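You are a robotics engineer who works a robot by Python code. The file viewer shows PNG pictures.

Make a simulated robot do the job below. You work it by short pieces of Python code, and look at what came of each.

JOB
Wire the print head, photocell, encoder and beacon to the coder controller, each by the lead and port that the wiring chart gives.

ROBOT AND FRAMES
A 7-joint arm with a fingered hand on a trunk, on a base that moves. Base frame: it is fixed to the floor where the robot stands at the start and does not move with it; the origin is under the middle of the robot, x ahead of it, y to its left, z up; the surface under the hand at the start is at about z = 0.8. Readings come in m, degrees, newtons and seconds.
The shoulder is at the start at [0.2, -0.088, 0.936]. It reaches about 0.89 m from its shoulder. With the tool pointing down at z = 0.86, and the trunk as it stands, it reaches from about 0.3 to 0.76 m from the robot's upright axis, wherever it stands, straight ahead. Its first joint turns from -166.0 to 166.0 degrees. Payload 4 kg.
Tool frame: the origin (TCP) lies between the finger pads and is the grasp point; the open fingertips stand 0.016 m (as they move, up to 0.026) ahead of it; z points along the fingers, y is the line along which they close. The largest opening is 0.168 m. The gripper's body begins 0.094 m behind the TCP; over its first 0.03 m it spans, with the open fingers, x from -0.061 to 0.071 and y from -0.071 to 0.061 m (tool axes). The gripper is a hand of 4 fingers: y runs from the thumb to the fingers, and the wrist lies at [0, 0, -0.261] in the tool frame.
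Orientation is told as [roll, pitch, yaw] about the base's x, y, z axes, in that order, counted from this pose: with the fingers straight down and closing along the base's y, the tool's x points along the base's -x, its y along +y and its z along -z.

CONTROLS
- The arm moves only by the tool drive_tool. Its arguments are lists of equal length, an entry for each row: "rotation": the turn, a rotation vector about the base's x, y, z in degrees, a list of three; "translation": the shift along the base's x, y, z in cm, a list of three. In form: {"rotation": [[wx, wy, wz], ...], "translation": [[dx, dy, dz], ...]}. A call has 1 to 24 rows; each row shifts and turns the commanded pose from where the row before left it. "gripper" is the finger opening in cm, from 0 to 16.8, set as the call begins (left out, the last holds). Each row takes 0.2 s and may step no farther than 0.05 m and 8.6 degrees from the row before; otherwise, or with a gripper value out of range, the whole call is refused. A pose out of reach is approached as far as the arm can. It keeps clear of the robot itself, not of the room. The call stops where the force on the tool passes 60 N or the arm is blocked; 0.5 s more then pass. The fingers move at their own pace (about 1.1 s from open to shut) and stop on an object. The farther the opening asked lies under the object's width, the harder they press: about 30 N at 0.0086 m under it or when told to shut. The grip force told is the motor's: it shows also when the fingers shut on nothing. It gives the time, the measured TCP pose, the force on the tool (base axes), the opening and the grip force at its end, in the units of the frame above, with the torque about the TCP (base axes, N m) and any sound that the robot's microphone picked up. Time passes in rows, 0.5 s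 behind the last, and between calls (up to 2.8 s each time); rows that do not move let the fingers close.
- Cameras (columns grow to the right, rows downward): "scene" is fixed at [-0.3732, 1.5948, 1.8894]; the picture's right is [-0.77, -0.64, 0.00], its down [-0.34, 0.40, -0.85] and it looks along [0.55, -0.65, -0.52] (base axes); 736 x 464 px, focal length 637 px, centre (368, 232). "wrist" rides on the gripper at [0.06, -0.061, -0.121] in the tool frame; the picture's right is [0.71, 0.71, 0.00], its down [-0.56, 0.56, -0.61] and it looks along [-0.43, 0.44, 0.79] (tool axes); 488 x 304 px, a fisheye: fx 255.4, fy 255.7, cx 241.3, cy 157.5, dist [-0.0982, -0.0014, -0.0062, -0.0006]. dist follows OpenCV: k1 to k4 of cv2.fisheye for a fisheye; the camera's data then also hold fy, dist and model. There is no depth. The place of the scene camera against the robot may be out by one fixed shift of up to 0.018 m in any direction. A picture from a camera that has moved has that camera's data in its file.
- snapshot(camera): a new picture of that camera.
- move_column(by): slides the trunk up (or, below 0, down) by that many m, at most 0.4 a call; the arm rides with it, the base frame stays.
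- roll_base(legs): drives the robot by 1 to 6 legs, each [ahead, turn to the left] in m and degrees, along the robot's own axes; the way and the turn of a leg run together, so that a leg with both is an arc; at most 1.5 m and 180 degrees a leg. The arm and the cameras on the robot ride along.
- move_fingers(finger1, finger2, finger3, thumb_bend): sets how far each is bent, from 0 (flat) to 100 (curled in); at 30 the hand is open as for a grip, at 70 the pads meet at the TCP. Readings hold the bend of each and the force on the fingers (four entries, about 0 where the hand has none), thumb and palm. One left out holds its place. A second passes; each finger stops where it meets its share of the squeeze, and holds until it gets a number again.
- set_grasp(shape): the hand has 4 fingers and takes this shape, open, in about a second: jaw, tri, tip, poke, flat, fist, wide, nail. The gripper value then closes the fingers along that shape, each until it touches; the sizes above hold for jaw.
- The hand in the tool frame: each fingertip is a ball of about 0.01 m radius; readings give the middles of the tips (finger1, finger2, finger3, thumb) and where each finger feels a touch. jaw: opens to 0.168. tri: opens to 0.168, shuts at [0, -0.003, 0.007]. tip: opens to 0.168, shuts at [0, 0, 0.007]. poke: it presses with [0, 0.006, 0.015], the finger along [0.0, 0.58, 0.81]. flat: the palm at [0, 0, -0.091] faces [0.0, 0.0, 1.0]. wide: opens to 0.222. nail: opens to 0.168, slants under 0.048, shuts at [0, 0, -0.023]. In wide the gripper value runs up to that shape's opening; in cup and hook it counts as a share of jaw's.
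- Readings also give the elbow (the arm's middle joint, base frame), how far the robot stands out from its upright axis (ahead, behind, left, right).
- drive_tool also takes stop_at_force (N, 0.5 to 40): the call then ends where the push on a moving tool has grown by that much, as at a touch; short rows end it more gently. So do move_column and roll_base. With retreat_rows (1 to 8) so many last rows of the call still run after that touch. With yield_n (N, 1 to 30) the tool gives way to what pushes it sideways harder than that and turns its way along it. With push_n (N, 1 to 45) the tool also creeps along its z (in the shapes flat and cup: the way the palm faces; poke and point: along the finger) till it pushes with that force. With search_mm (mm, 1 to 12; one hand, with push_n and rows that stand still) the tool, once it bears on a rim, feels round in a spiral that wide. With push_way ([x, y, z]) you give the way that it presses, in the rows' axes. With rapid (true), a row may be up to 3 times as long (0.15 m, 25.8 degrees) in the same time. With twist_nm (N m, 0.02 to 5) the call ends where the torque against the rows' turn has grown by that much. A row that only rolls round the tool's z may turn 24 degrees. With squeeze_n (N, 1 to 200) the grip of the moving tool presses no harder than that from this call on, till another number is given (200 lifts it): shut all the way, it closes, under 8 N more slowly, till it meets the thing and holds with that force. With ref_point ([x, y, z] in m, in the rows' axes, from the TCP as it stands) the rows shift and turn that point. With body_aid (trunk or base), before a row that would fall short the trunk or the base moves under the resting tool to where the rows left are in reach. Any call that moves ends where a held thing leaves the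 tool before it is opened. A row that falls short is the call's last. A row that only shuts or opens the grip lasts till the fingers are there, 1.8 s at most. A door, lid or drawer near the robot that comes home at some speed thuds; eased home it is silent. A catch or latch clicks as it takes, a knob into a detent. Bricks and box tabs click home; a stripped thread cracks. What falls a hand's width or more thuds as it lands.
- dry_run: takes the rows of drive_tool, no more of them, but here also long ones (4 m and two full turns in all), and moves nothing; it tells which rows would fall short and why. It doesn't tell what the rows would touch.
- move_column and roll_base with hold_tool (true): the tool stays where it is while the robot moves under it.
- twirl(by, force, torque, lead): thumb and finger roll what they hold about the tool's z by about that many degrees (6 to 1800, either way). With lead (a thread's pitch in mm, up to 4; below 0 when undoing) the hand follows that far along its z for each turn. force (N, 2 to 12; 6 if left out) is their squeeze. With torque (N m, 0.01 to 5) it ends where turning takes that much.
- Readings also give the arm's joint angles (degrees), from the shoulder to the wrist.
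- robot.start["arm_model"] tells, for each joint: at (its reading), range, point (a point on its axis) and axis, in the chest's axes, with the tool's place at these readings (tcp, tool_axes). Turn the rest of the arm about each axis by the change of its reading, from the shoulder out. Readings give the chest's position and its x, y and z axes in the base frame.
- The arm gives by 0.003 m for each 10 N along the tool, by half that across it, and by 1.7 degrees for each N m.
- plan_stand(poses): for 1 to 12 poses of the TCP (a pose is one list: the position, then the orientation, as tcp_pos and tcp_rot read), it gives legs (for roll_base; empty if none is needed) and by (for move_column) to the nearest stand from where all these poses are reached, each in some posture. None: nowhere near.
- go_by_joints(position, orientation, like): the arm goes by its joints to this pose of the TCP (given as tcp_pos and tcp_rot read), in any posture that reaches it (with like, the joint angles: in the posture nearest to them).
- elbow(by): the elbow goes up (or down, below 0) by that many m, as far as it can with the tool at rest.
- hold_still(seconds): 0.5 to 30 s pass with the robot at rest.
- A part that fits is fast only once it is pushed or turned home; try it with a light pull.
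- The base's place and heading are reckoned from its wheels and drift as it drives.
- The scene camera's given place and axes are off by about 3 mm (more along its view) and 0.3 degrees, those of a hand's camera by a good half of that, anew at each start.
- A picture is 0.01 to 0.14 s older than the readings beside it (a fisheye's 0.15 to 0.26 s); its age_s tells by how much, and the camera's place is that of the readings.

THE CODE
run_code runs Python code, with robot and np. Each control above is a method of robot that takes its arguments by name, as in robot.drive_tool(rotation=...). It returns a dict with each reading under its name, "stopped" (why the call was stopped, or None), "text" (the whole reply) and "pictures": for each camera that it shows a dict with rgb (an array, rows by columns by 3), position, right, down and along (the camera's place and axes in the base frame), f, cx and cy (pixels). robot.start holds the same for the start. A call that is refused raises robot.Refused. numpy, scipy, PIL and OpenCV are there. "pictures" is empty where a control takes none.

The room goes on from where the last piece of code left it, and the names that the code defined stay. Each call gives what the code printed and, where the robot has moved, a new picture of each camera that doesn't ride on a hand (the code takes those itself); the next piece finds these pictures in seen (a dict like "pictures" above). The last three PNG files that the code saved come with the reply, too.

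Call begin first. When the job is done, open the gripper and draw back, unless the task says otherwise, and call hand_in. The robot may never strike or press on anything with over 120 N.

Request:
begin()

```text
The code runs in /workdir/runs/start0.
t: 0.0
tcp_pos: [0.3733, 0.0842, 1.1746]
tcp_rot: [0.0, -0.2, 0.0]
force: [0.1, 0.1, 0.4]
moment: [0.0, 0.01, 0.01]
gripper_width: 0.1681
grip_force: 0.1
shape: jaw
bend: [30.0, 30.0, 30.0, 30.0]
finger forces: [0.1, 0.0, 0.0, 0.1, 0.0, 0.0]
fingertips: [[0.093, 0.0009, 0.007], [-0.0001, 0.0931, 0.0067], [-0.0934, 0.0003, 0.0072], [-0.0001, -0.0936, 0.006]]
joint angles: [32.2, -77.0, -7.8, 72.6, 0.0, 115.2, -45.2]
elbow: [0.1989, -0.0899, 1.2825]
trunk travel left (down, up): [-0.5, 0.09]
robot x, y, heading: [0.0004, 0.0005, -0.1]
stands out: [0.479, 0.255, 0.267, 0.267]
chest position: [0.0007, -0.0, 1.0153]
chest axes: [[1.0, 0.0, 0.0], [0.0, 1.0, 0.0], [0.0, 0.0, 1.0]]
at 0 s; pictures: scene
```

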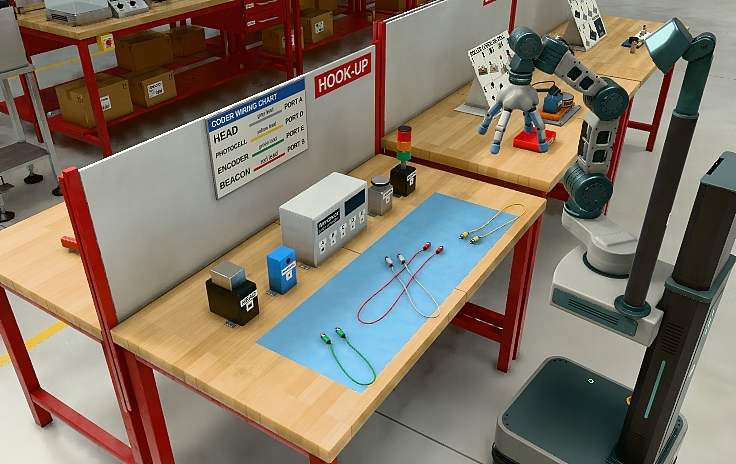

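```python
from PIL import Image
import cv2, json
print(robot.start.keys())
print(robot.start['arm_model'])
sc=robot.start['pictures']['scene']
print({k:v for k,v in sc.items() if k!='rgb'})
im=Image.fromarray(sc['rgb'])
im.crop((180,60,560,400)).resize((1520,1360),Image.LANCZOS).save('s.png')
w=robot.snapshot(camera='wrist')
print(w['text'])
p=w['pictures']['wrist']
print({k:v for k,v in p.items() if k!='rgb'})
Image.fromarray(p['rgb']).resize((1464,912),Image.LANCZOS).save('w.png')
```

```text
dict_keys(['stopped', 'text', 't', 'tcp_pos', 'tcp_rot', 'force', 'moment', 'gripper_width', 'grip_force', 'shape', 'bend', 'finger forces', 'fingertips', 'joint angles', 'elbow', 'trunk travel left (down, up)', 'robot x, y, heading', 'stands out', 'chest position', 'chest axes', 'pictures', 'arm_model'])
{'at': [32.21, -77.01, -7.83, 72.58, -0.04, 115.16, -45.17], 'range': [[-164.0, 164.0], [-135.0, 135.0], [-84.0, 118.0], [2.0, 147.0], [-84.0, 84.0], [-115.0, 115.0], [-172.0, 172.0]], 'point': [[0.06, 0.0, -0.1597], [0.2004, -0.0885, -0.0797], [0.2004, -0.0885, 0.0001], [0.2004, -0.0886, 0.2648], [0.3252, 0.0354, 0.3875], [0.3733, 0.0831, 0.4195], [0.3734, 0.0832, 0.3495]], 'axis': [[0.0, 0.0, -1.0], [0.0, 0.0, -1.0], [-0.7046, 0.7096, 0.0], [-0.7046, 0.7096, 0.0], [0.3027, 0.3006, -0.9044], [-0.705, 0.7092, -0.0002], [0.0013, 0.0009, -1.0]], 'slides': [False, False, False, False, False, False, False], 'tcp': [0.3736, 0.0834, 0.1587], 'tool_axes': [[-1.0, 0.0, -0.0013], [0.0, 1.0, 0.0009], [0.0013, 0.0009, -1.0]]}
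{'position': array([-0.3732,  1.5948,  1.8894]), 'right': array([-0.7675, -0.6411,  0.    ]), 'down': array([-0.3365,  0.4028, -0.8512]), 'along': array([ 0.5457, -0.6533, -0.5248]), 'f': 637.4, 'cx': 368.0, 'cy': 232.0, 'age_s': 0.051}
taken
{'position': array([0.3128, 0.0233, 1.2952]), 'right': array([-7.079e-01,  7.063e-01,  4.000e-04]), 'down': array([0.5562, 0.557 , 0.6167]), 'along': array([ 0.4354,  0.4368, -0.7872]), 'f': 255.4, 'cx': 241.3, 'cy': 157.5, 'fy': 255.7, 'dist': array([-0.0982, -0.0014, -0.0062, -0.0006]), 'model': 'fisheye', 'age_s': 0.162}
at 0 s; pictures: s.png, w.png
```

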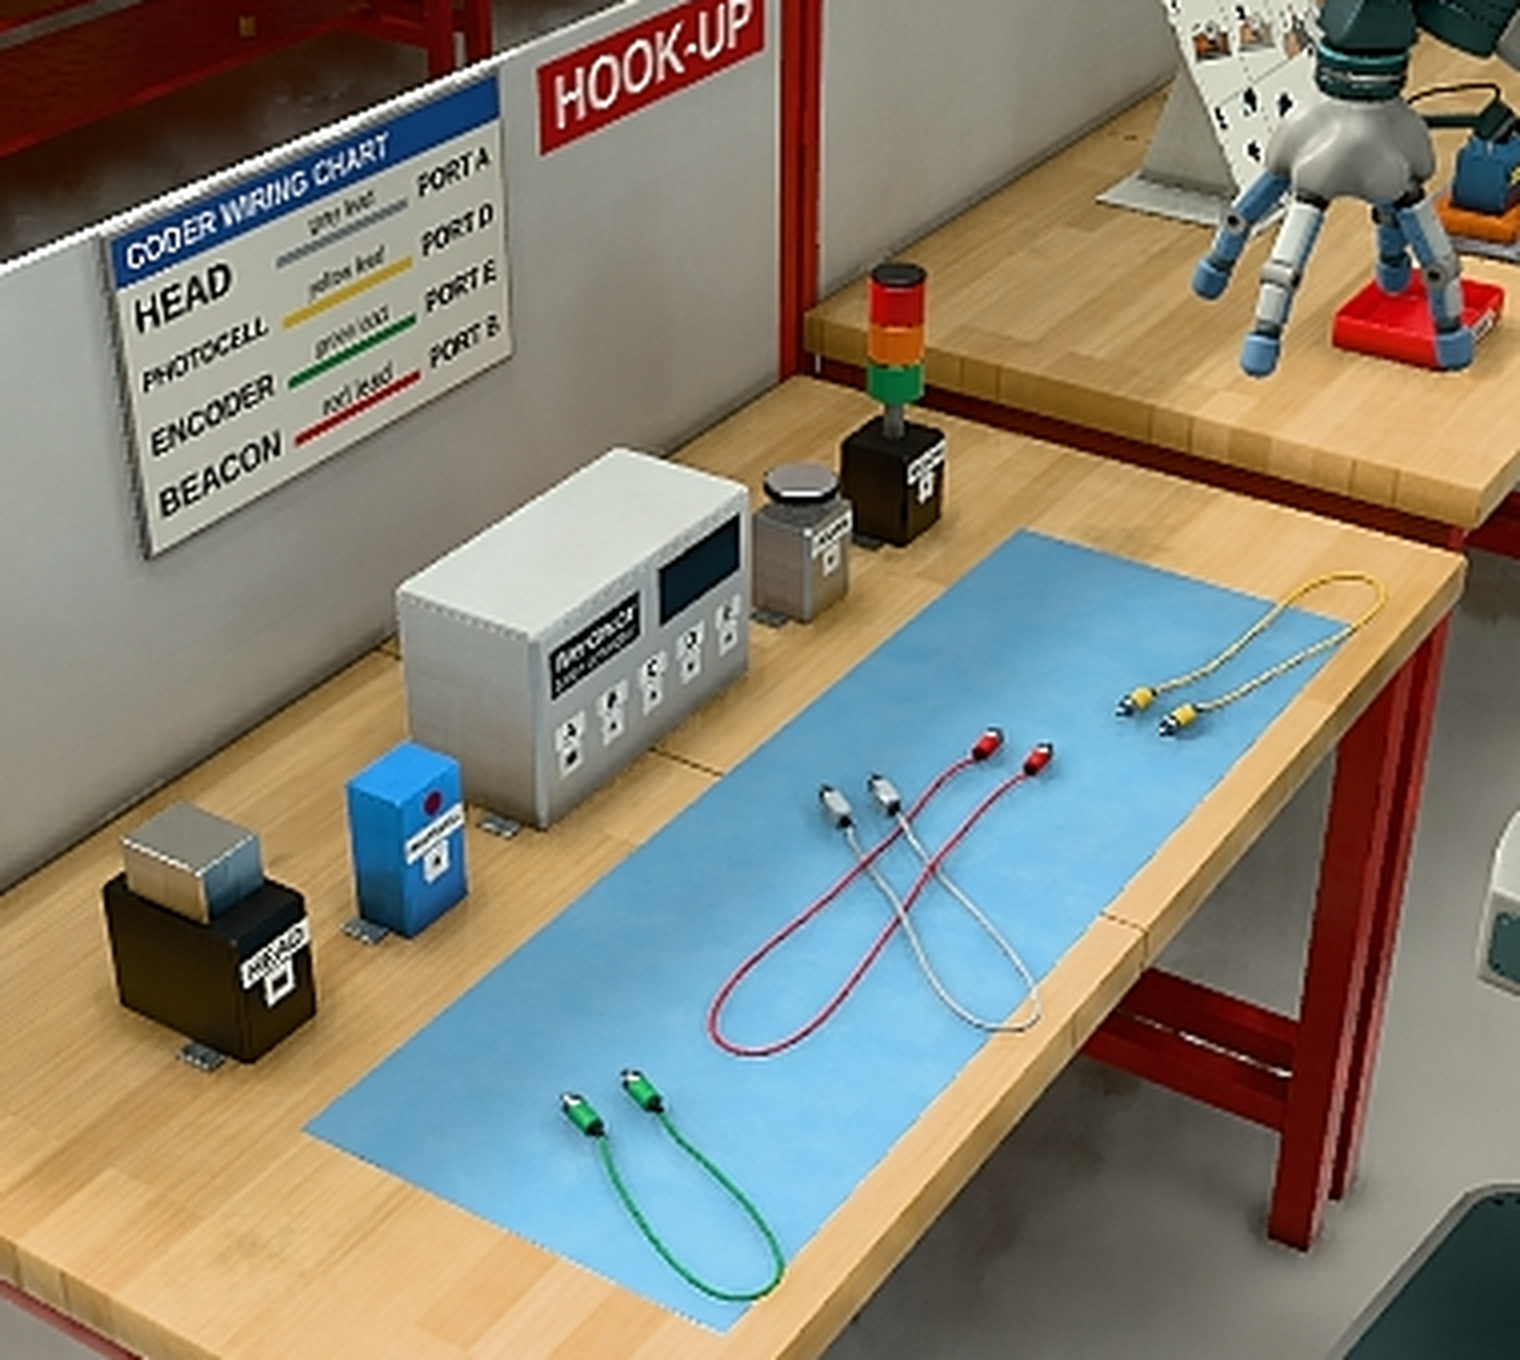

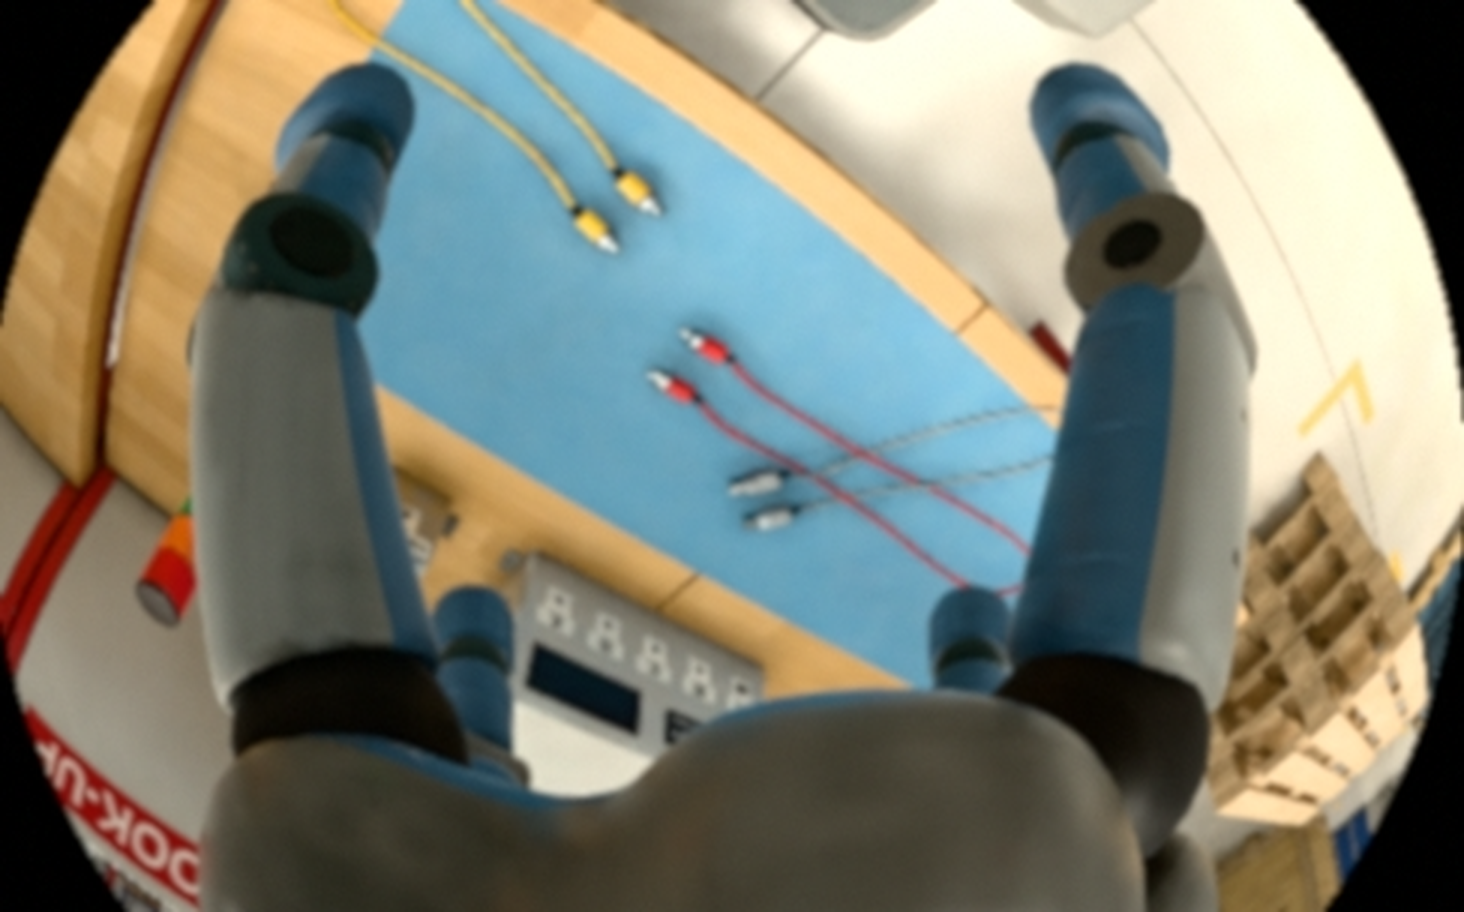

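```python
from scipy.spatial.transform import Rotation as Rot
np.set_printoptions(precision=4,suppress=True,linewidth=150)
def ray(p,u,v):
    if p.get('model')=='fisheye':
        K=np.array([[p['f'],0,p['cx']],[0,p['fy'],p['cy']],[0,0,1]])
        xd=(u-p['cx'])/p['f']; yd=(v-p['cy'])/p['fy']
        td=np.hypot(xd,yd); k=p['dist']; t=td
        for i in range(30):
            f=t*(1+k[0]*t**2+k[1]*t**4+k[2]*t**6+k[3]*t**8)-td
            df=1+3*k[0]*t**2+5*k[1]*t**4+7*k[2]*t**6+9*k[3]*t**8
            t-=f/df
        s=np.sin(t)/max(td,1e-9)
        d=xd*s*p['right']+yd*s*p['down']+np.cos(t)*p['along']
    else:
        d=(u-p['cx'])/p['f']*p['right']+(v-p['cy'])/p['f']*p['down']+p['along']
    return np.array(p['position']),d/np.linalg.norm(d)
def proj(p,X):
    X=np.asarray(X,float)
    d=X-p['position']; x=d@p['right']; y=d@p['down']; z=d@p['along']
    if p.get('model')=='fisheye':
        r=np.hypot(x,y); t=np.arctan2(r,z); k=p['dist']
        td=t*(1+k[0]*t**2+k[1]*t**4+k[2]*t**6+k[3]*t**8)
        r=np.maximum(r,1e-9)
        return np.stack([p['cx']+p['f']*td*x/r,p['cy']+p['fy']*td*y/r],-1)
    return np.stack([p['cx']+p['f']*x/z,p['cy']+p['f']*y/z],-1)
def onz(p,u,v,z):
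    o,d=ray(p,u,v); return o+d*(z-o[2])/d[2]
def onplane(p,u,v,P0,n):
    o,d=ray(p,u,v); n=np.array(n,float); return o+d*((np.array(P0)-o)@n)/(d@n)
def tri(rays):
    A=np.zeros((3,3));b=np.zeros(3)
    for o,d in rays:
        M=np.eye(3)-np.outer(d,d);A+=M;b+=M@o
    X=np.linalg.solve(A,b)
    return X,[np.linalg.norm(np.cross(X-o,d)) for o,d in rays]
def S(u,v): return (180+(u+.5)/4-.5,60+(v+.5)/4-.5)
def W(u,v): return ((u+.5)/3-.5,(v+.5)/3-.5)
w0=p
for n,a,b in [('y1',(1138,699),(591,226)),('y2',(1181,717),(634,187)),('r1',(987,743),(680,389)),('r2',(1038,760),(711,349)),('g1',(835,806),(770,518)),('g2',(884,792),(763,483)),('E',(729,636),(556,614)),('A',(571,758),(742,690))]:
    print(n,tri([ray(sc,*S(*a)),ray(w0,*W(*b))]),onz(sc,*S(*a),0.808),onz(w0,*W(*b),0.808))
for n,a in [('gr1',(582,1114)),('gr2',(642,1090)),('ctrl fl',(541,828)),('ctrl fr',(748,672)),('head fl',(250,1062)),('head fr',(316,1015)),('photo fl',(408,938)),('photo fr',(467,893)),('enc fl',(810,622)),('enc fr',(848,592)),('bea fl',(905,546)),('bea fr',(942,520)),('mat1',(303,1130)),('mat2',(1022,530)),('mat3',(1355,625)),('mat4',(725,1335)),('tablecorner',(1465,560)),('edge',(1145,930)),('back',(385,650)),('back2',(800,378))]:
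    print(n,onz(sc,*S(*a),0.8))
```

```text
y1 (array([0.4937, 0.0783, 0.8194]), [np.float64(0.0016439546310996977), np.float64(0.0016439546310999776)]) [0.5049 0.0617 0.808 ] [0.4963 0.0791 0.808 ]
y2 (array([0.453 , 0.0805, 0.8203]), [np.float64(0.0012725249218567753), np.float64(0.0012725249218567308)]) [0.464  0.0629 0.808 ] [0.4553 0.0815 0.808 ]
r1 (array([0.5464, 0.2095, 0.82  ]), [np.float64(0.0026299641468966067), np.float64(0.0026299641468963473)]) [0.5601 0.1928 0.808 ] [0.5494 0.2131 0.808 ]
r2 (array([0.5054, 0.2019, 0.8189]), [np.float64(0.0011215834237898194), np.float64(0.0011215834237900443)]) [0.5158 0.1873 0.808 ] [0.5086 0.2056 0.808 ]
g1 (array([0.5861, 0.3494, 0.8173]), [np.float64(0.0020429560275200052), np.float64(0.0020429560275201553)]) [0.5971 0.3375 0.808 ] [0.589  0.3546 0.808 ]
g2 (array([0.5642, 0.3162, 0.8211]), [np.float64(0.0034666168912702924), np.float64(0.003466616891270084)]) [0.5803 0.2989 0.808 ] [0.5672 0.3226 0.808 ]
E (array([0.7621, 0.2675, 0.8644]), [np.float64(0.0018161910988400772), np.float64(0.0018161910988403738)]) [0.8217 0.1963 0.808 ] [0.8239 0.3004 0.808 ]
A (array([0.7382, 0.4716, 0.8561]), [np.float64(0.003237963159775215), np.float64(0.0032379631597748717)]) [0.7949 0.4168 0.808 ] [0.7799 0.5179 0.808 ]
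gr1 [0.5115 0.7071 0.8   ]
gr2 [0.4977 0.6651 0.8   ]
ctrl fl [0.755  0.4921 0.8   ]
ctrl fr [0.7807 0.2205 0.8   ]
head fl [0.7144 0.8097 0.8   ]
head fr [0.7179 0.7489 0.8   ]
photo fl [0.7326 0.6499 0.8   ]
photo fr [0.7389 0.5856 0.8   ]
enc fl [0.7928 0.1239 0.8   ]
enc fr [0.8    0.0623 0.8   ]
bea fl [ 0.8125 -0.0364  0.8   ]
bea fr [ 0.8165 -0.0978  0.8   ]
mat1 [0.6373 0.832  0.8   ]
mat2 [ 0.7494 -0.1287  0.8   ]
mat3 [ 0.4345 -0.1688  0.8   ]
mat4 [0.3171 0.794  0.8   ]
tablecorner [ 0.4154 -0.3341  0.8   ]
edge [0.3399 0.3098 0.8   ]
back [1.0361 0.3877 0.8   ]
back2 [ 1.1097 -0.2542  0.8   ]
at 0 s; pictures: none, as the robot has not moved
```

```python
import datetime
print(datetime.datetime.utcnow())
R0=np.diag([-1.,1,-1])
def Rof(rpy): return Rot.from_euler('xyz',rpy,degrees=True).as_matrix()@R0
def rpyof(R): return Rot.from_matrix(R@R0.T).as_euler('xyz',degrees=True)
last=robot.start
def brief(r,keys=('t','tcp_pos','tcp_rot','force','moment','gripper_width','grip_force','bend','finger forces','joint angles')):
    print(' | '.join(f"{k}:{r.get(k)}" for k in keys), 'STOP:',r['stopped'])
def snap(name=None,scale=3):
    p=robot.snapshot(camera='wrist')['pictures']['wrist']
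    if name: Image.fromarray(p['rgb']).resize((488*scale,304*scale),Image.BICUBIC).save(name)
    return p
ims=[]
for sh in ['tip','nail','tri','flat','poke','fist']:
    r=robot.set_grasp(shape=sh); print(sh,r['fingertips'],r['bend'],r['gripper_width'])
    s=robot.snapshot(camera='scene')['pictures']['scene']
    ims.append(np.array(Image.fromarray(s['rgb'][50:170,455:575]).resize((480,480),Image.LANCZOS)))
r=robot.set_grasp(shape='jaw')
print(r['text'])
Image.fromarray(np.vstack([np.hstack(ims[:3]),np.hstack(ims[3:])])).save('shapes.png')
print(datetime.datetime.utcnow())
```

```text
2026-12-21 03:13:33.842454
tip [[0.1201, 0.0, -0.009], [-0.0001, 0.0931, 0.0067], [-0.1197, 0.0006, -0.0088], [-0.0001, -0.0936, 0.006]] [9.0, 30.0, 9.0, 30.0] 0.1681
nail [[0.124, 0.0006, -0.0128], [-0.0001, 0.0931, 0.0067], [-0.1241, 0.0003, -0.0124], [-0.0001, -0.0936, 0.006]] [4.0, 30.0, 4.0, 30.0] 0.1681
tri [[0.0952, 0.0003, 0.0056], [-0.0001, 0.0931, 0.0067], [-0.0945, -0.0001, 0.0058], [-0.0001, -0.0936, 0.006]] [29.0, 30.0, 29.0, 30.0] 0.1682
flat [[0.032, 0.0004, 0.0181], [-0.0004, 0.0325, 0.0177], [-0.0316, 0.0, 0.0184], [0.0001, 0.021, -0.0032]] [56.0, 56.0, 56.0, 70.0] 0.0001
poke [[0.02, -0.0006, -0.024], [-0.0005, 0.0188, -0.0228], [-0.0198, -0.0001, -0.0232], [0.0, 0.0016, 0.007]] [73.0, 73.0, 73.0, 70.0] 0.0001
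fist [[0.0059, -0.0002, 0.0086], [0.0002, 0.0174, 0.0119], [-0.0063, -0.0002, 0.0061], [0.0, 0.0108, -0.0039]] [71.0, 65.0, 71.0, 74.0] 0.0001
t: 7.0
tcp_pos: [0.3733, 0.0841, 1.1745]
tcp_rot: [0.0, -0.2, 0.0]
force: [-0.6, 0.1, 0.5]
moment: [-0.02, 0.0, 0.02]
gripper_width: 0.1672
grip_force: 0.2
shape: jaw
bend: [37.0, 36.0, 38.0, 30.0]
finger forces: [0.0, 0.0, 0.1, 0.0, 0.0, 0.0]
fingertips: [[0.0781, 0.0002, 0.0118], [0.0001, 0.0797, 0.012], [-0.0757, 0.0, 0.0129], [0.0004, -0.0849, 0.0105]]
joint angles: [32.2, -77.0, -7.8, 72.6, 0.0, 115.2, -45.2]
elbow: [0.1989, -0.0899, 1.2825]
trunk travel left (down, up): [-0.5, 0.09]
robot x, y, heading: [0.0004, 0.0005, -0.1]
stands out: [0.461, 0.255, 0.267, 0.267]
chest position: [0.0007, -0.0, 1.0153]
chest axes: [[1.0, 0.0, 0.0], [0.0, 1.0, 0.0], [0.0, 0.0, 1.0]]
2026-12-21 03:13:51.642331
at 7 s; pictures: scene, shapes.png
```

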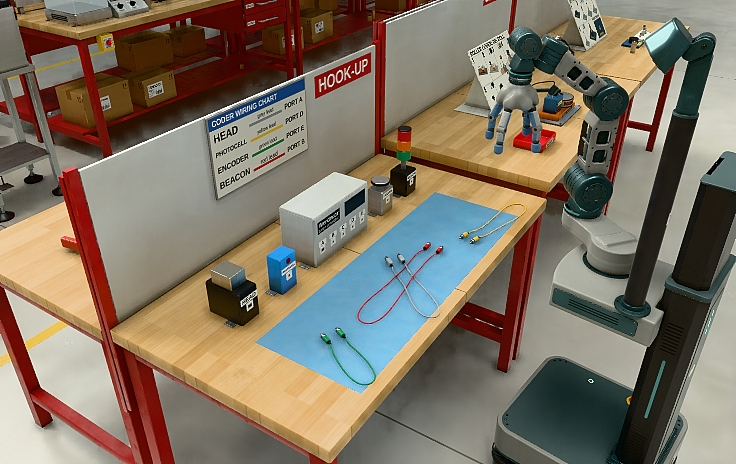

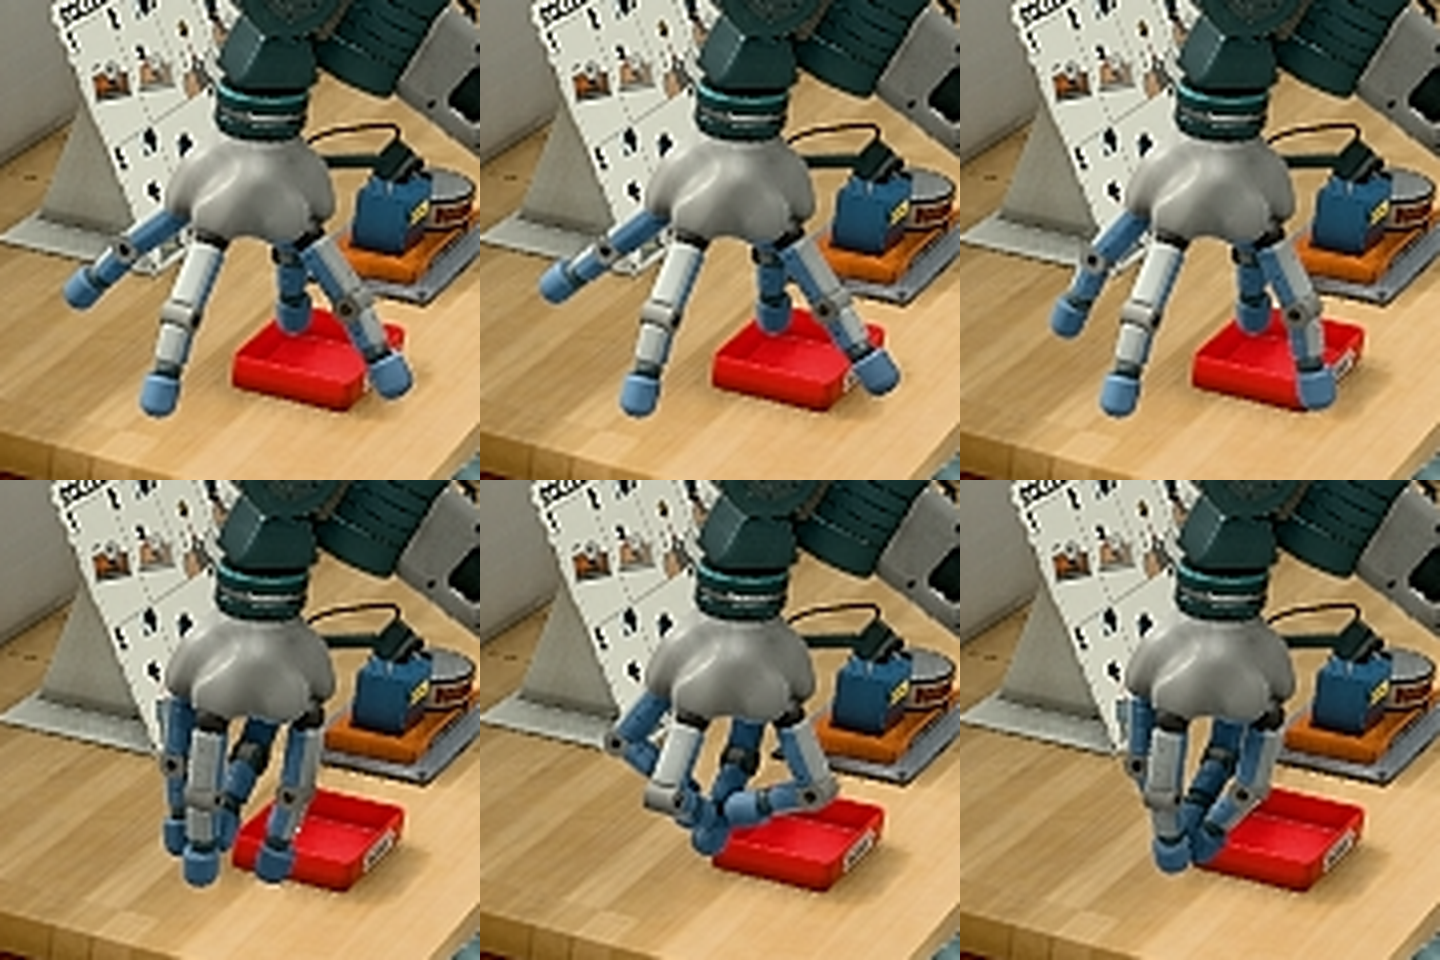

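```python
for b in [0,15,30,45,55,62,66,70,75,80,90,100]:
    r=robot.move_fingers(finger1=b,finger2=30,finger3=30,thumb_bend=30)
    print(b,r['fingertips'][0],r['bend'],r['finger forces'])
ims=[]
def handpic():
    s=robot.snapshot(camera='scene')['pictures']['scene']
    return np.array(Image.fromarray(s['rgb'][50:170,455:575]).resize((480,480),Image.LANCZOS))
ims.append(handpic())
r=robot.move_fingers(finger1=100,finger2=30,finger3=100,thumb_bend=30);r=robot.hold_still(seconds=1);print(r['fingertips'],r['bend'],r['finger forces'])
ims.append(handpic())
Z=[[0,0,0]]
for sh in ['jaw','tri','tip','nail']:
    robot.set_grasp(shape=sh)
    for g in [4,1.5]:
        r=robot.drive_tool(rotation=Z*4,translation=Z*4,gripper=g)
        print(sh,g,r['fingertips'],r['bend'],r['gripper_width'],r['finger forces'])
    ims.append(handpic())
Image.fromarray(np.vstack([np.hstack(ims[:3]),np.hstack(ims[3:])])).save('shapes.png')
```

```text
0 [0.1237, -0.0004, -0.0129] [5.0, 30.0, 30.0, 30.0] [0.1, 0.1, 0.1, 0.0, 0.0, 0.0]
15 [0.1129, -0.0003, -0.0048] [14.0, 30.0, 30.0, 30.0] [0.0, 0.1, 0.1, 0.0, 0.0, 0.0]
30 [0.094, 0.0008, 0.0071] [30.0, 30.0, 30.0, 30.0] [0.0, 0.0, 0.0, 0.0, 0.0, 0.0]
45 [0.0832, -0.0002, 0.0088] [35.0, 30.0, 30.0, 30.0] [0.0, 0.0, 0.0, 0.0, 0.0, 0.0]
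55 [0.0459, -0.0004, 0.0085] [52.0, 30.0, 30.0, 30.0] [0.1, 0.0, 0.0, 0.1, 0.0, 0.1]
62 [0.0274, 0.0007, 0.0071] [62.0, 30.0, 30.0, 30.0] [0.0, 0.0, 0.0, 0.0, 0.0, 0.1]
66 [0.0179, 0.0002, 0.0071] [66.0, 30.0, 30.0, 30.0] [0.1, 0.1, 0.0, 0.0, 0.0, 0.0]
70 [0.0101, 0.0004, 0.007] [70.0, 30.0, 30.0, 30.0] [0.1, 0.0, 0.0, 0.1, 0.1, 0.0]
75 [-0.0001, -0.0005, -0.0001] [75.0, 30.0, 30.0, 30.0] [0.0, 0.1, 0.0, 0.0, 0.0, 0.0]
80 [-0.0086, -0.0001, -0.0092] [80.0, 30.0, 30.0, 30.0] [0.0, 0.0, 0.1, 0.0, 0.1, 0.0]
90 [-0.0201, -0.0002, -0.028] [89.0, 30.0, 30.0, 30.0] [0.1, 0.0, 0.0, 0.0, 0.0, 0.1]
100 [-0.024, 0.0001, -0.0518] [99.0, 30.0, 30.0, 30.0] [0.0, 0.0, 0.0, 0.1, 0.0, 0.0]
[[-0.0218, 0.0006, -0.0522], [0.0007, 0.0931, 0.0069], [0.0061, 0.0001, -0.003], [-0.0001, -0.0926, 0.0067]] [100.0, 30.0, 77.0, 30.0] [0.0, 0.1, 0.1, 0.1, 0.0, 0.1]
jaw 4 [[0.0291, 0.0004, 0.0064], [0.0, 0.0293, 0.006], [-0.0291, 0.0001, 0.0057], [0.0, -0.0287, 0.0062]] [61.0, 61.0, 61.0, 60.0] 0.0395 [0.0, 0.0, 0.0, 0.1, 0.0, 0.0]
jaw 1.5 [[0.0149, -0.0003, 0.0051], [0.0006, 0.0149, 0.0059], [-0.0144, -0.0009, 0.0051], [-0.0005, -0.0174, 0.0058]] [68.0, 68.0, 68.0, 66.0] 0.0164 [0.0, 0.0, 0.1, 0.0, 0.1, 0.1]
tri 4 [[0.0295, 0.0, 0.0062], [-0.0001, 0.0295, 0.007], [-0.0288, 0.0002, 0.0067], [-0.0006, -0.0288, 0.0069]] [61.0, 61.0, 61.0, 60.0] 0.0406 [0.1, 0.0, 0.0, 0.0, 0.0, 0.0]
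tri 1.5 [[0.0159, -0.0001, 0.006], [-0.0002, 0.0158, 0.0059], [-0.0161, 0.0003, 0.0063], [-0.0003, -0.0178, 0.0072]] [67.0, 67.0, 67.0, 66.0] 0.0155 [0.0, 0.0, 0.0, 0.0, 0.0, 0.0]
tip 4 [[0.1238, 0.0006, -0.0128], [0.0002, 0.0289, 0.0075], [-0.1246, -0.0002, -0.0124], [0.0001, -0.0293, 0.0076]] [4.0, 61.0, 4.0, 60.0] 0.0402 [0.0, 0.0, 0.0, 0.0, 0.0, 0.1]
tip 1.5 [[0.1228, -0.0002, -0.0119], [-0.0001, 0.0154, 0.0066], [-0.1231, -0.0001, -0.0118], [0.0, -0.0159, 0.0064]] [5.0, 68.0, 5.0, 66.0] 0.0152 [0.0, 0.1, 0.0, 0.1, 0.0, 0.0]
nail 4 [[0.1238, -0.0005, -0.013], [-0.0003, 0.0304, -0.0238], [-0.1238, -0.0001, -0.013], [0.0006, -0.0296, -0.0232]] [4.0, 67.0, 5.0, 45.0] 0.0396 [0.1, 0.0, 0.0, 0.0, 0.0, 0.0]
nail 1.5 [[0.1238, -0.0005, -0.013], [0.0006, 0.0172, -0.0233], [-0.1238, -0.0001, -0.013], [0.0, -0.0172, -0.0229]] [4.0, 74.0, 4.0, 52.0] 0.015 [0.0, 0.0, 0.0, 0.1, 0.1, 0.0]
at 43 s; pictures: scene, shapes.png
```

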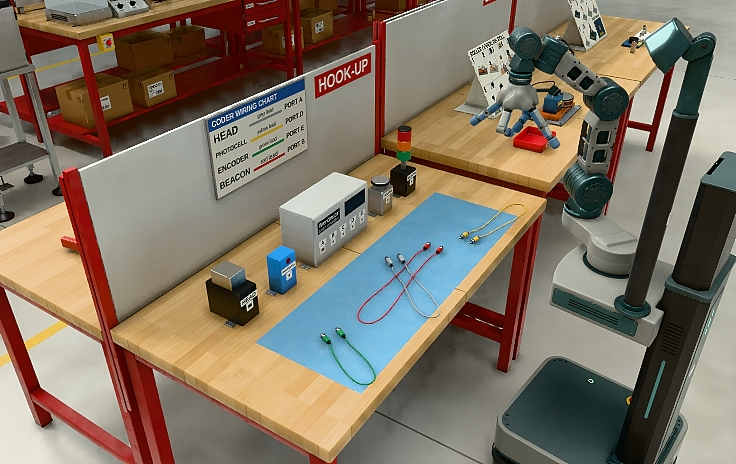

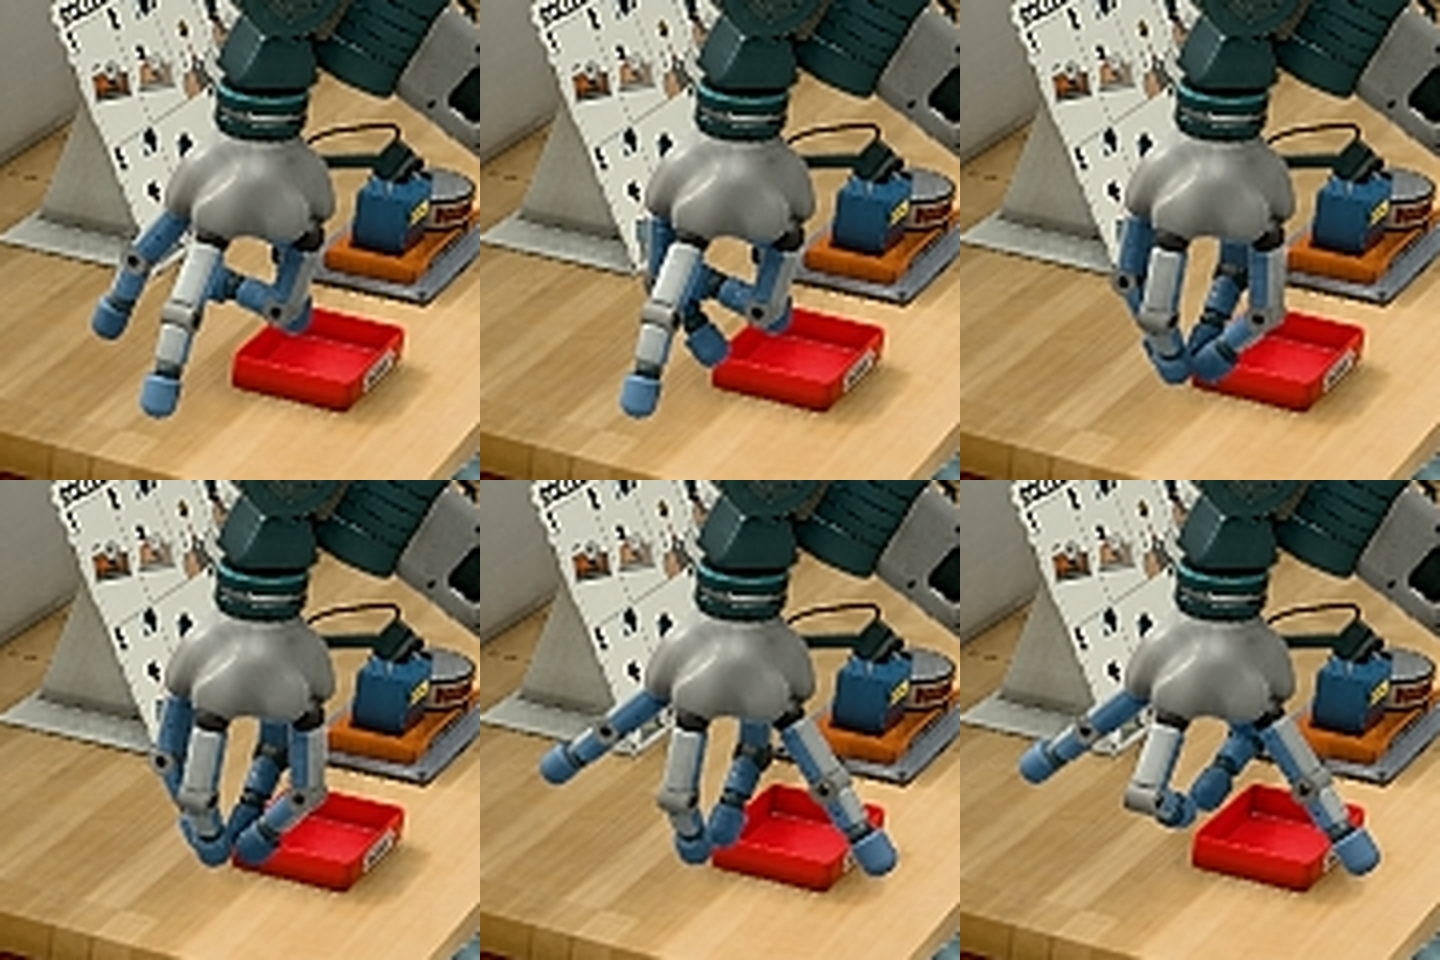

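```python
Z=[[0,0,0]]
state={}
def upd(r):
    state['r']=r; state['p']=np.array(r['tcp_pos']); state['R']=Rof(r['tcp_rot']); return r
def rows_to(p0,R0_,p1,R1,step=0.03,rstep=6.):
    dp=np.array(p1)-p0; rv=np.degrees(Rot.from_matrix(R1@R0_.T).as_rotvec())
    n=max(1,int(np.ceil(max(np.linalg.norm(dp)/step,np.linalg.norm(rv)/rstep))))
    return [list(rv/n)]*n,[list(dp*100/n)]*n
def goto(p,R=None,step=0.03,rstep=6.,quiet=False,**kw):
    if R is None: R=state['R']
    elif np.ndim(R)==1: R=Rof(R)
    ro,tr=rows_to(state['p'],state['R'],p,R,step,rstep)
    for i in range(0,len(ro),24):
        r=upd(robot.drive_tool(rotation=ro[i:i+24],translation=tr[i:i+24],**kw))
        if r['stopped']: break
    if not quiet: brief(r)
    return r
def dry(p,R):
    if np.ndim(R)==1: R=Rof(R)
    ro,tr=rows_to(state['p'],state['R'],p,R,0.04,8)
    if len(ro)>24: 
        n=len(ro); ro=[list(np.array(ro[0])*n/24)]*24; tr=[list(np.array(tr[0])*n/24)]*24
    return robot.dry_run(rotation=ro,translation=tr)['text']
upd(robot.set_grasp(shape='jaw'))
upd(robot.drive_tool(rotation=Z*3,translation=Z*3,gripper=16.8))
print(dry([0.475,0.08,0.87],[0,0,0]))
r=goto([0.475,0.08,0.90],[0,0,0])
print(r['text'])
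w1=snap('w.png')
```

```text
every row is in reach
fingertips at the last pose, as now bent (base frame): [[0.382, 0.079, 0.864], [0.475, 0.172, 0.863], [0.569, 0.079, 0.863], [0.475, -0.015, 0.863]]
t:47.2 | tcp_pos:[0.475, 0.0801, 0.8991] | tcp_rot:[0.0, -0.1, 0.0] | force:[0.6, -0.1, -0.7] | moment:[0.0, -0.04, 0.0] | gripper_width:0.1676 | grip_force:0.1 | bend:[30.0, 30.0, 30.0, 30.0] | finger forces:[0.0, 0.0, 0.0, 0.1, 0.1, 0.0] | joint angles:[42.3, -75.2, 10.1, 108.9, -0.1, 60.9, -57.0] STOP: None
t: 47.2
tcp_pos: [0.475, 0.0801, 0.8991]
tcp_rot: [0.0, -0.1, 0.0]
force: [0.6, -0.1, -0.7]
moment: [0.0, -0.04, 0.0]
gripper_width: 0.1676
grip_force: 0.1
shape: jaw
bend: [30.0, 30.0, 30.0, 30.0]
finger forces: [0.0, 0.0, 0.0, 0.1, 0.1, 0.0]
fingertips: [[0.0929, 0.0008, 0.0071], [-0.0002, 0.0927, 0.0068], [-0.0934, 0.0, 0.0067], [-0.0004, -0.0944, 0.0072]]
joint angles: [42.3, -75.2, 10.1, 108.9, -0.1, 60.9, -57.0]
elbow: [0.248, -0.0676, 1.2673]
joints allow a turn about the tool's z of: [230.0, -110.0]
trunk travel left (down, up): [-0.5, 0.09]
robot x, y, heading: [0.0004, 0.0005, -0.1]
stands out: [0.581, 0.255, 0.267, 0.267]
chest position: [0.0005, -0.0001, 1.0154]
chest axes: [[1.0, 0.0, 0.0002], [0.0, 1.0, 0.0001], [-0.0002, -0.0001, 1.0]]
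at 47 s; pictures: scene, w.png
```

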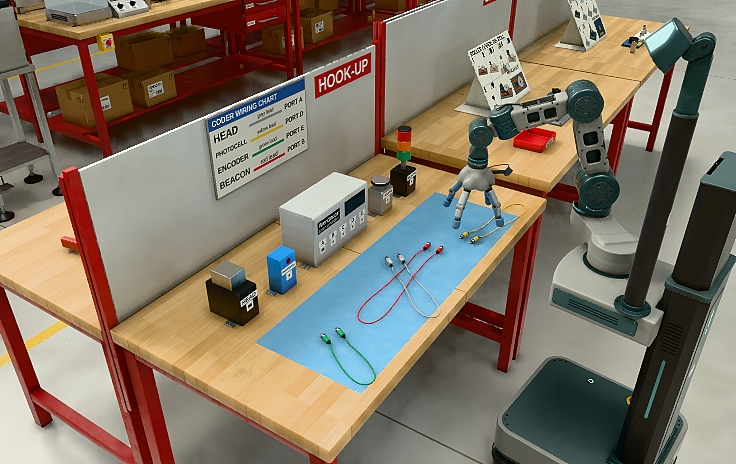

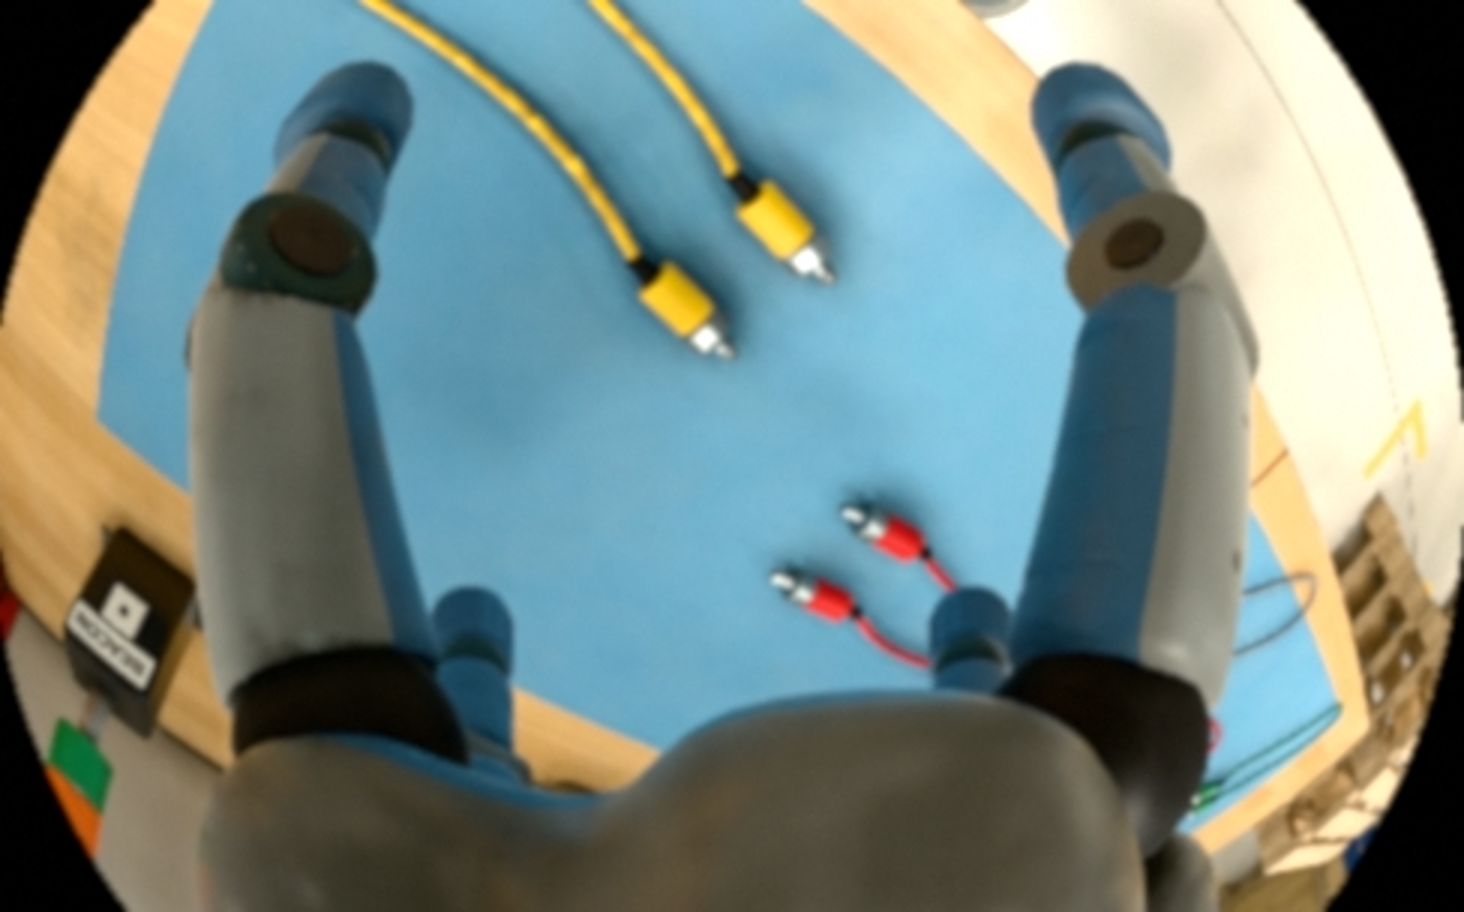

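```python
def ortho(p,C,ex,ey,half=(0.05,0.05),res=0.0001,grid=0.01,lab=True):
    # plane view: image right = ex, image down = ey
    C=np.array(C,float);ex=np.array(ex,float);ey=np.array(ey,float)
    nx=int(2*half[0]/res);ny=int(2*half[1]/res)
    a=(np.arange(nx)-nx/2)*res;b=(np.arange(ny)-ny/2)*res
    X=C+a[None,:,None]*ex+b[:,None,None]*ey
    uv=proj(p,X).astype(np.float32)
    im=cv2.remap(np.ascontiguousarray(p['rgb']),uv[...,0],uv[...,1],cv2.INTER_CUBIC)
    if grid:
        ov=im.copy()
        for k in range(-int(half[0]/grid),int(half[0]/grid)+1):
            u=int(round(nx/2+k*grid/res)); cv2.line(ov,(u,0),(u,ny),(255,0,255) if k==0 else (0,0,0),1)
            if lab: cv2.putText(im,f"{k*grid*1000:.0f}",(u+2,12),0,0.4,(255,0,0),1);cv2.putText(ov,f"{k*grid*1000:.0f}",(u+2,12),0,0.4,(255,0,0),1)
        for k in range(-int(half[1]/grid),int(half[1]/grid)+1):
            v=int(round(ny/2+k*grid/res)); cv2.line(ov,(0,v),(nx,v),(255,0,255) if k==0 else (0,0,0),1)
            if lab: cv2.putText(im,f"{k*grid*1000:.0f}",(2,v-2),0,0.4,(255,0,0),1);cv2.putText(ov,f"{k*grid*1000:.0f}",(2,v-2),0,0.4,(255,0,0),1)
        im=cv2.addWeighted(im,0.65,ov,0.35,0)
    return im
def save(im,name): Image.fromarray(im).save(name)
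def crop(p,u,v,h=40,s=10):
    u=int(round(u));v=int(round(v))
    return np.array(Image.fromarray(p['rgb']).crop((u-h,v-h,u+h,v+h)).resize((2*h*s,2*h*s),Image.BICUBIC))
for a,b in [((591,226),(676,299)),((634,187),(775,221)),((680,389),(828,600)),((711,349),(898,538))]:
    print(tri([ray(w0,*W(*a)),ray(w1,*W(*b))]))
r=goto([0.475,0.08,0.85],[0,0,0])
w2=snap('w.png')
r=goto([0.475,0.08,0.85],[0,0,-45])
w3=snap()
r=goto([0.475,0.08,0.85],[0,0,45])
w4=snap()
save(np.hstack([ortho(w,[0.475,0.08,0.813],[0,-1,0],[-1,0,0],half=(0.035,0.05),res=0.00012) for w in (w2,w3,w4)]),'o.png')
```

```text
(array([0.5002, 0.0803, 0.7975]), [np.float64(2.167742922129108e-05), np.float64(2.1677429221202965e-05)])
(array([0.4588, 0.083 , 0.7972]), [np.float64(0.00036448039962161453), np.float64(0.0003644803996214406)])
(array([0.5501, 0.2134, 0.8072]), [np.float64(0.0003371818310421255), np.float64(0.0003371818310419672)])
(array([0.5084, 0.2055, 0.8081]), [np.float64(0.000135804260660444), np.float64(0.00013580426066045392)])
t:48.1 | tcp_pos:[0.4763, 0.0796, 0.8507] | tcp_rot:[-0.1, 0.2, 0.0] | force:[0.2, 0.5, 0.2] | moment:[-0.03, 0.02, 0.02] | gripper_width:0.1676 | grip_force:0.2 | bend:[30.0, 30.0, 30.0, 30.0] | finger forces:[0.1, 0.1, 0.0, 0.1, 0.0, 0.1] | joint angles:[46.7, -80.1, 17.7, 109.6, -0.1, 52.8, -56.6] STOP: None
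t:50.0 | tcp_pos:[0.4741, 0.0796, 0.8481] | tcp_rot:[0.0, -0.2, -45.1] | force:[-0.3, 0.0, 0.8] | moment:[-0.02, -0.02, 0.01] | gripper_width:0.1676 | grip_force:0.2 | bend:[30.0, 30.0, 30.0, 30.0] | finger forces:[0.1, 0.0, 0.0, 0.0, 0.0, 0.1] | joint angles:[44.3, -77.9, 16.1, 112.1, 0.1, 51.8, -11.4] STOP: None
t:53.7 | tcp_pos:[0.4762, 0.0795, 0.8515] | tcp_rot:[0.4, 0.3, 45.3] | force:[-0.3, 0.4, -0.5] | moment:[-0.03, -0.04, -0.05] | gripper_width:0.1676 | grip_force:0.1 | bend:[30.0, 30.0, 30.0, 30.0] | finger forces:[0.0, 0.0, 0.0, 0.1, 0.1, 0.0] | joint angles:[44.7, -77.8, 16.6, 111.0, -0.4, 52.8, -101.8] STOP: None
at 54 s; pictures: scene, w.png, o.png
```

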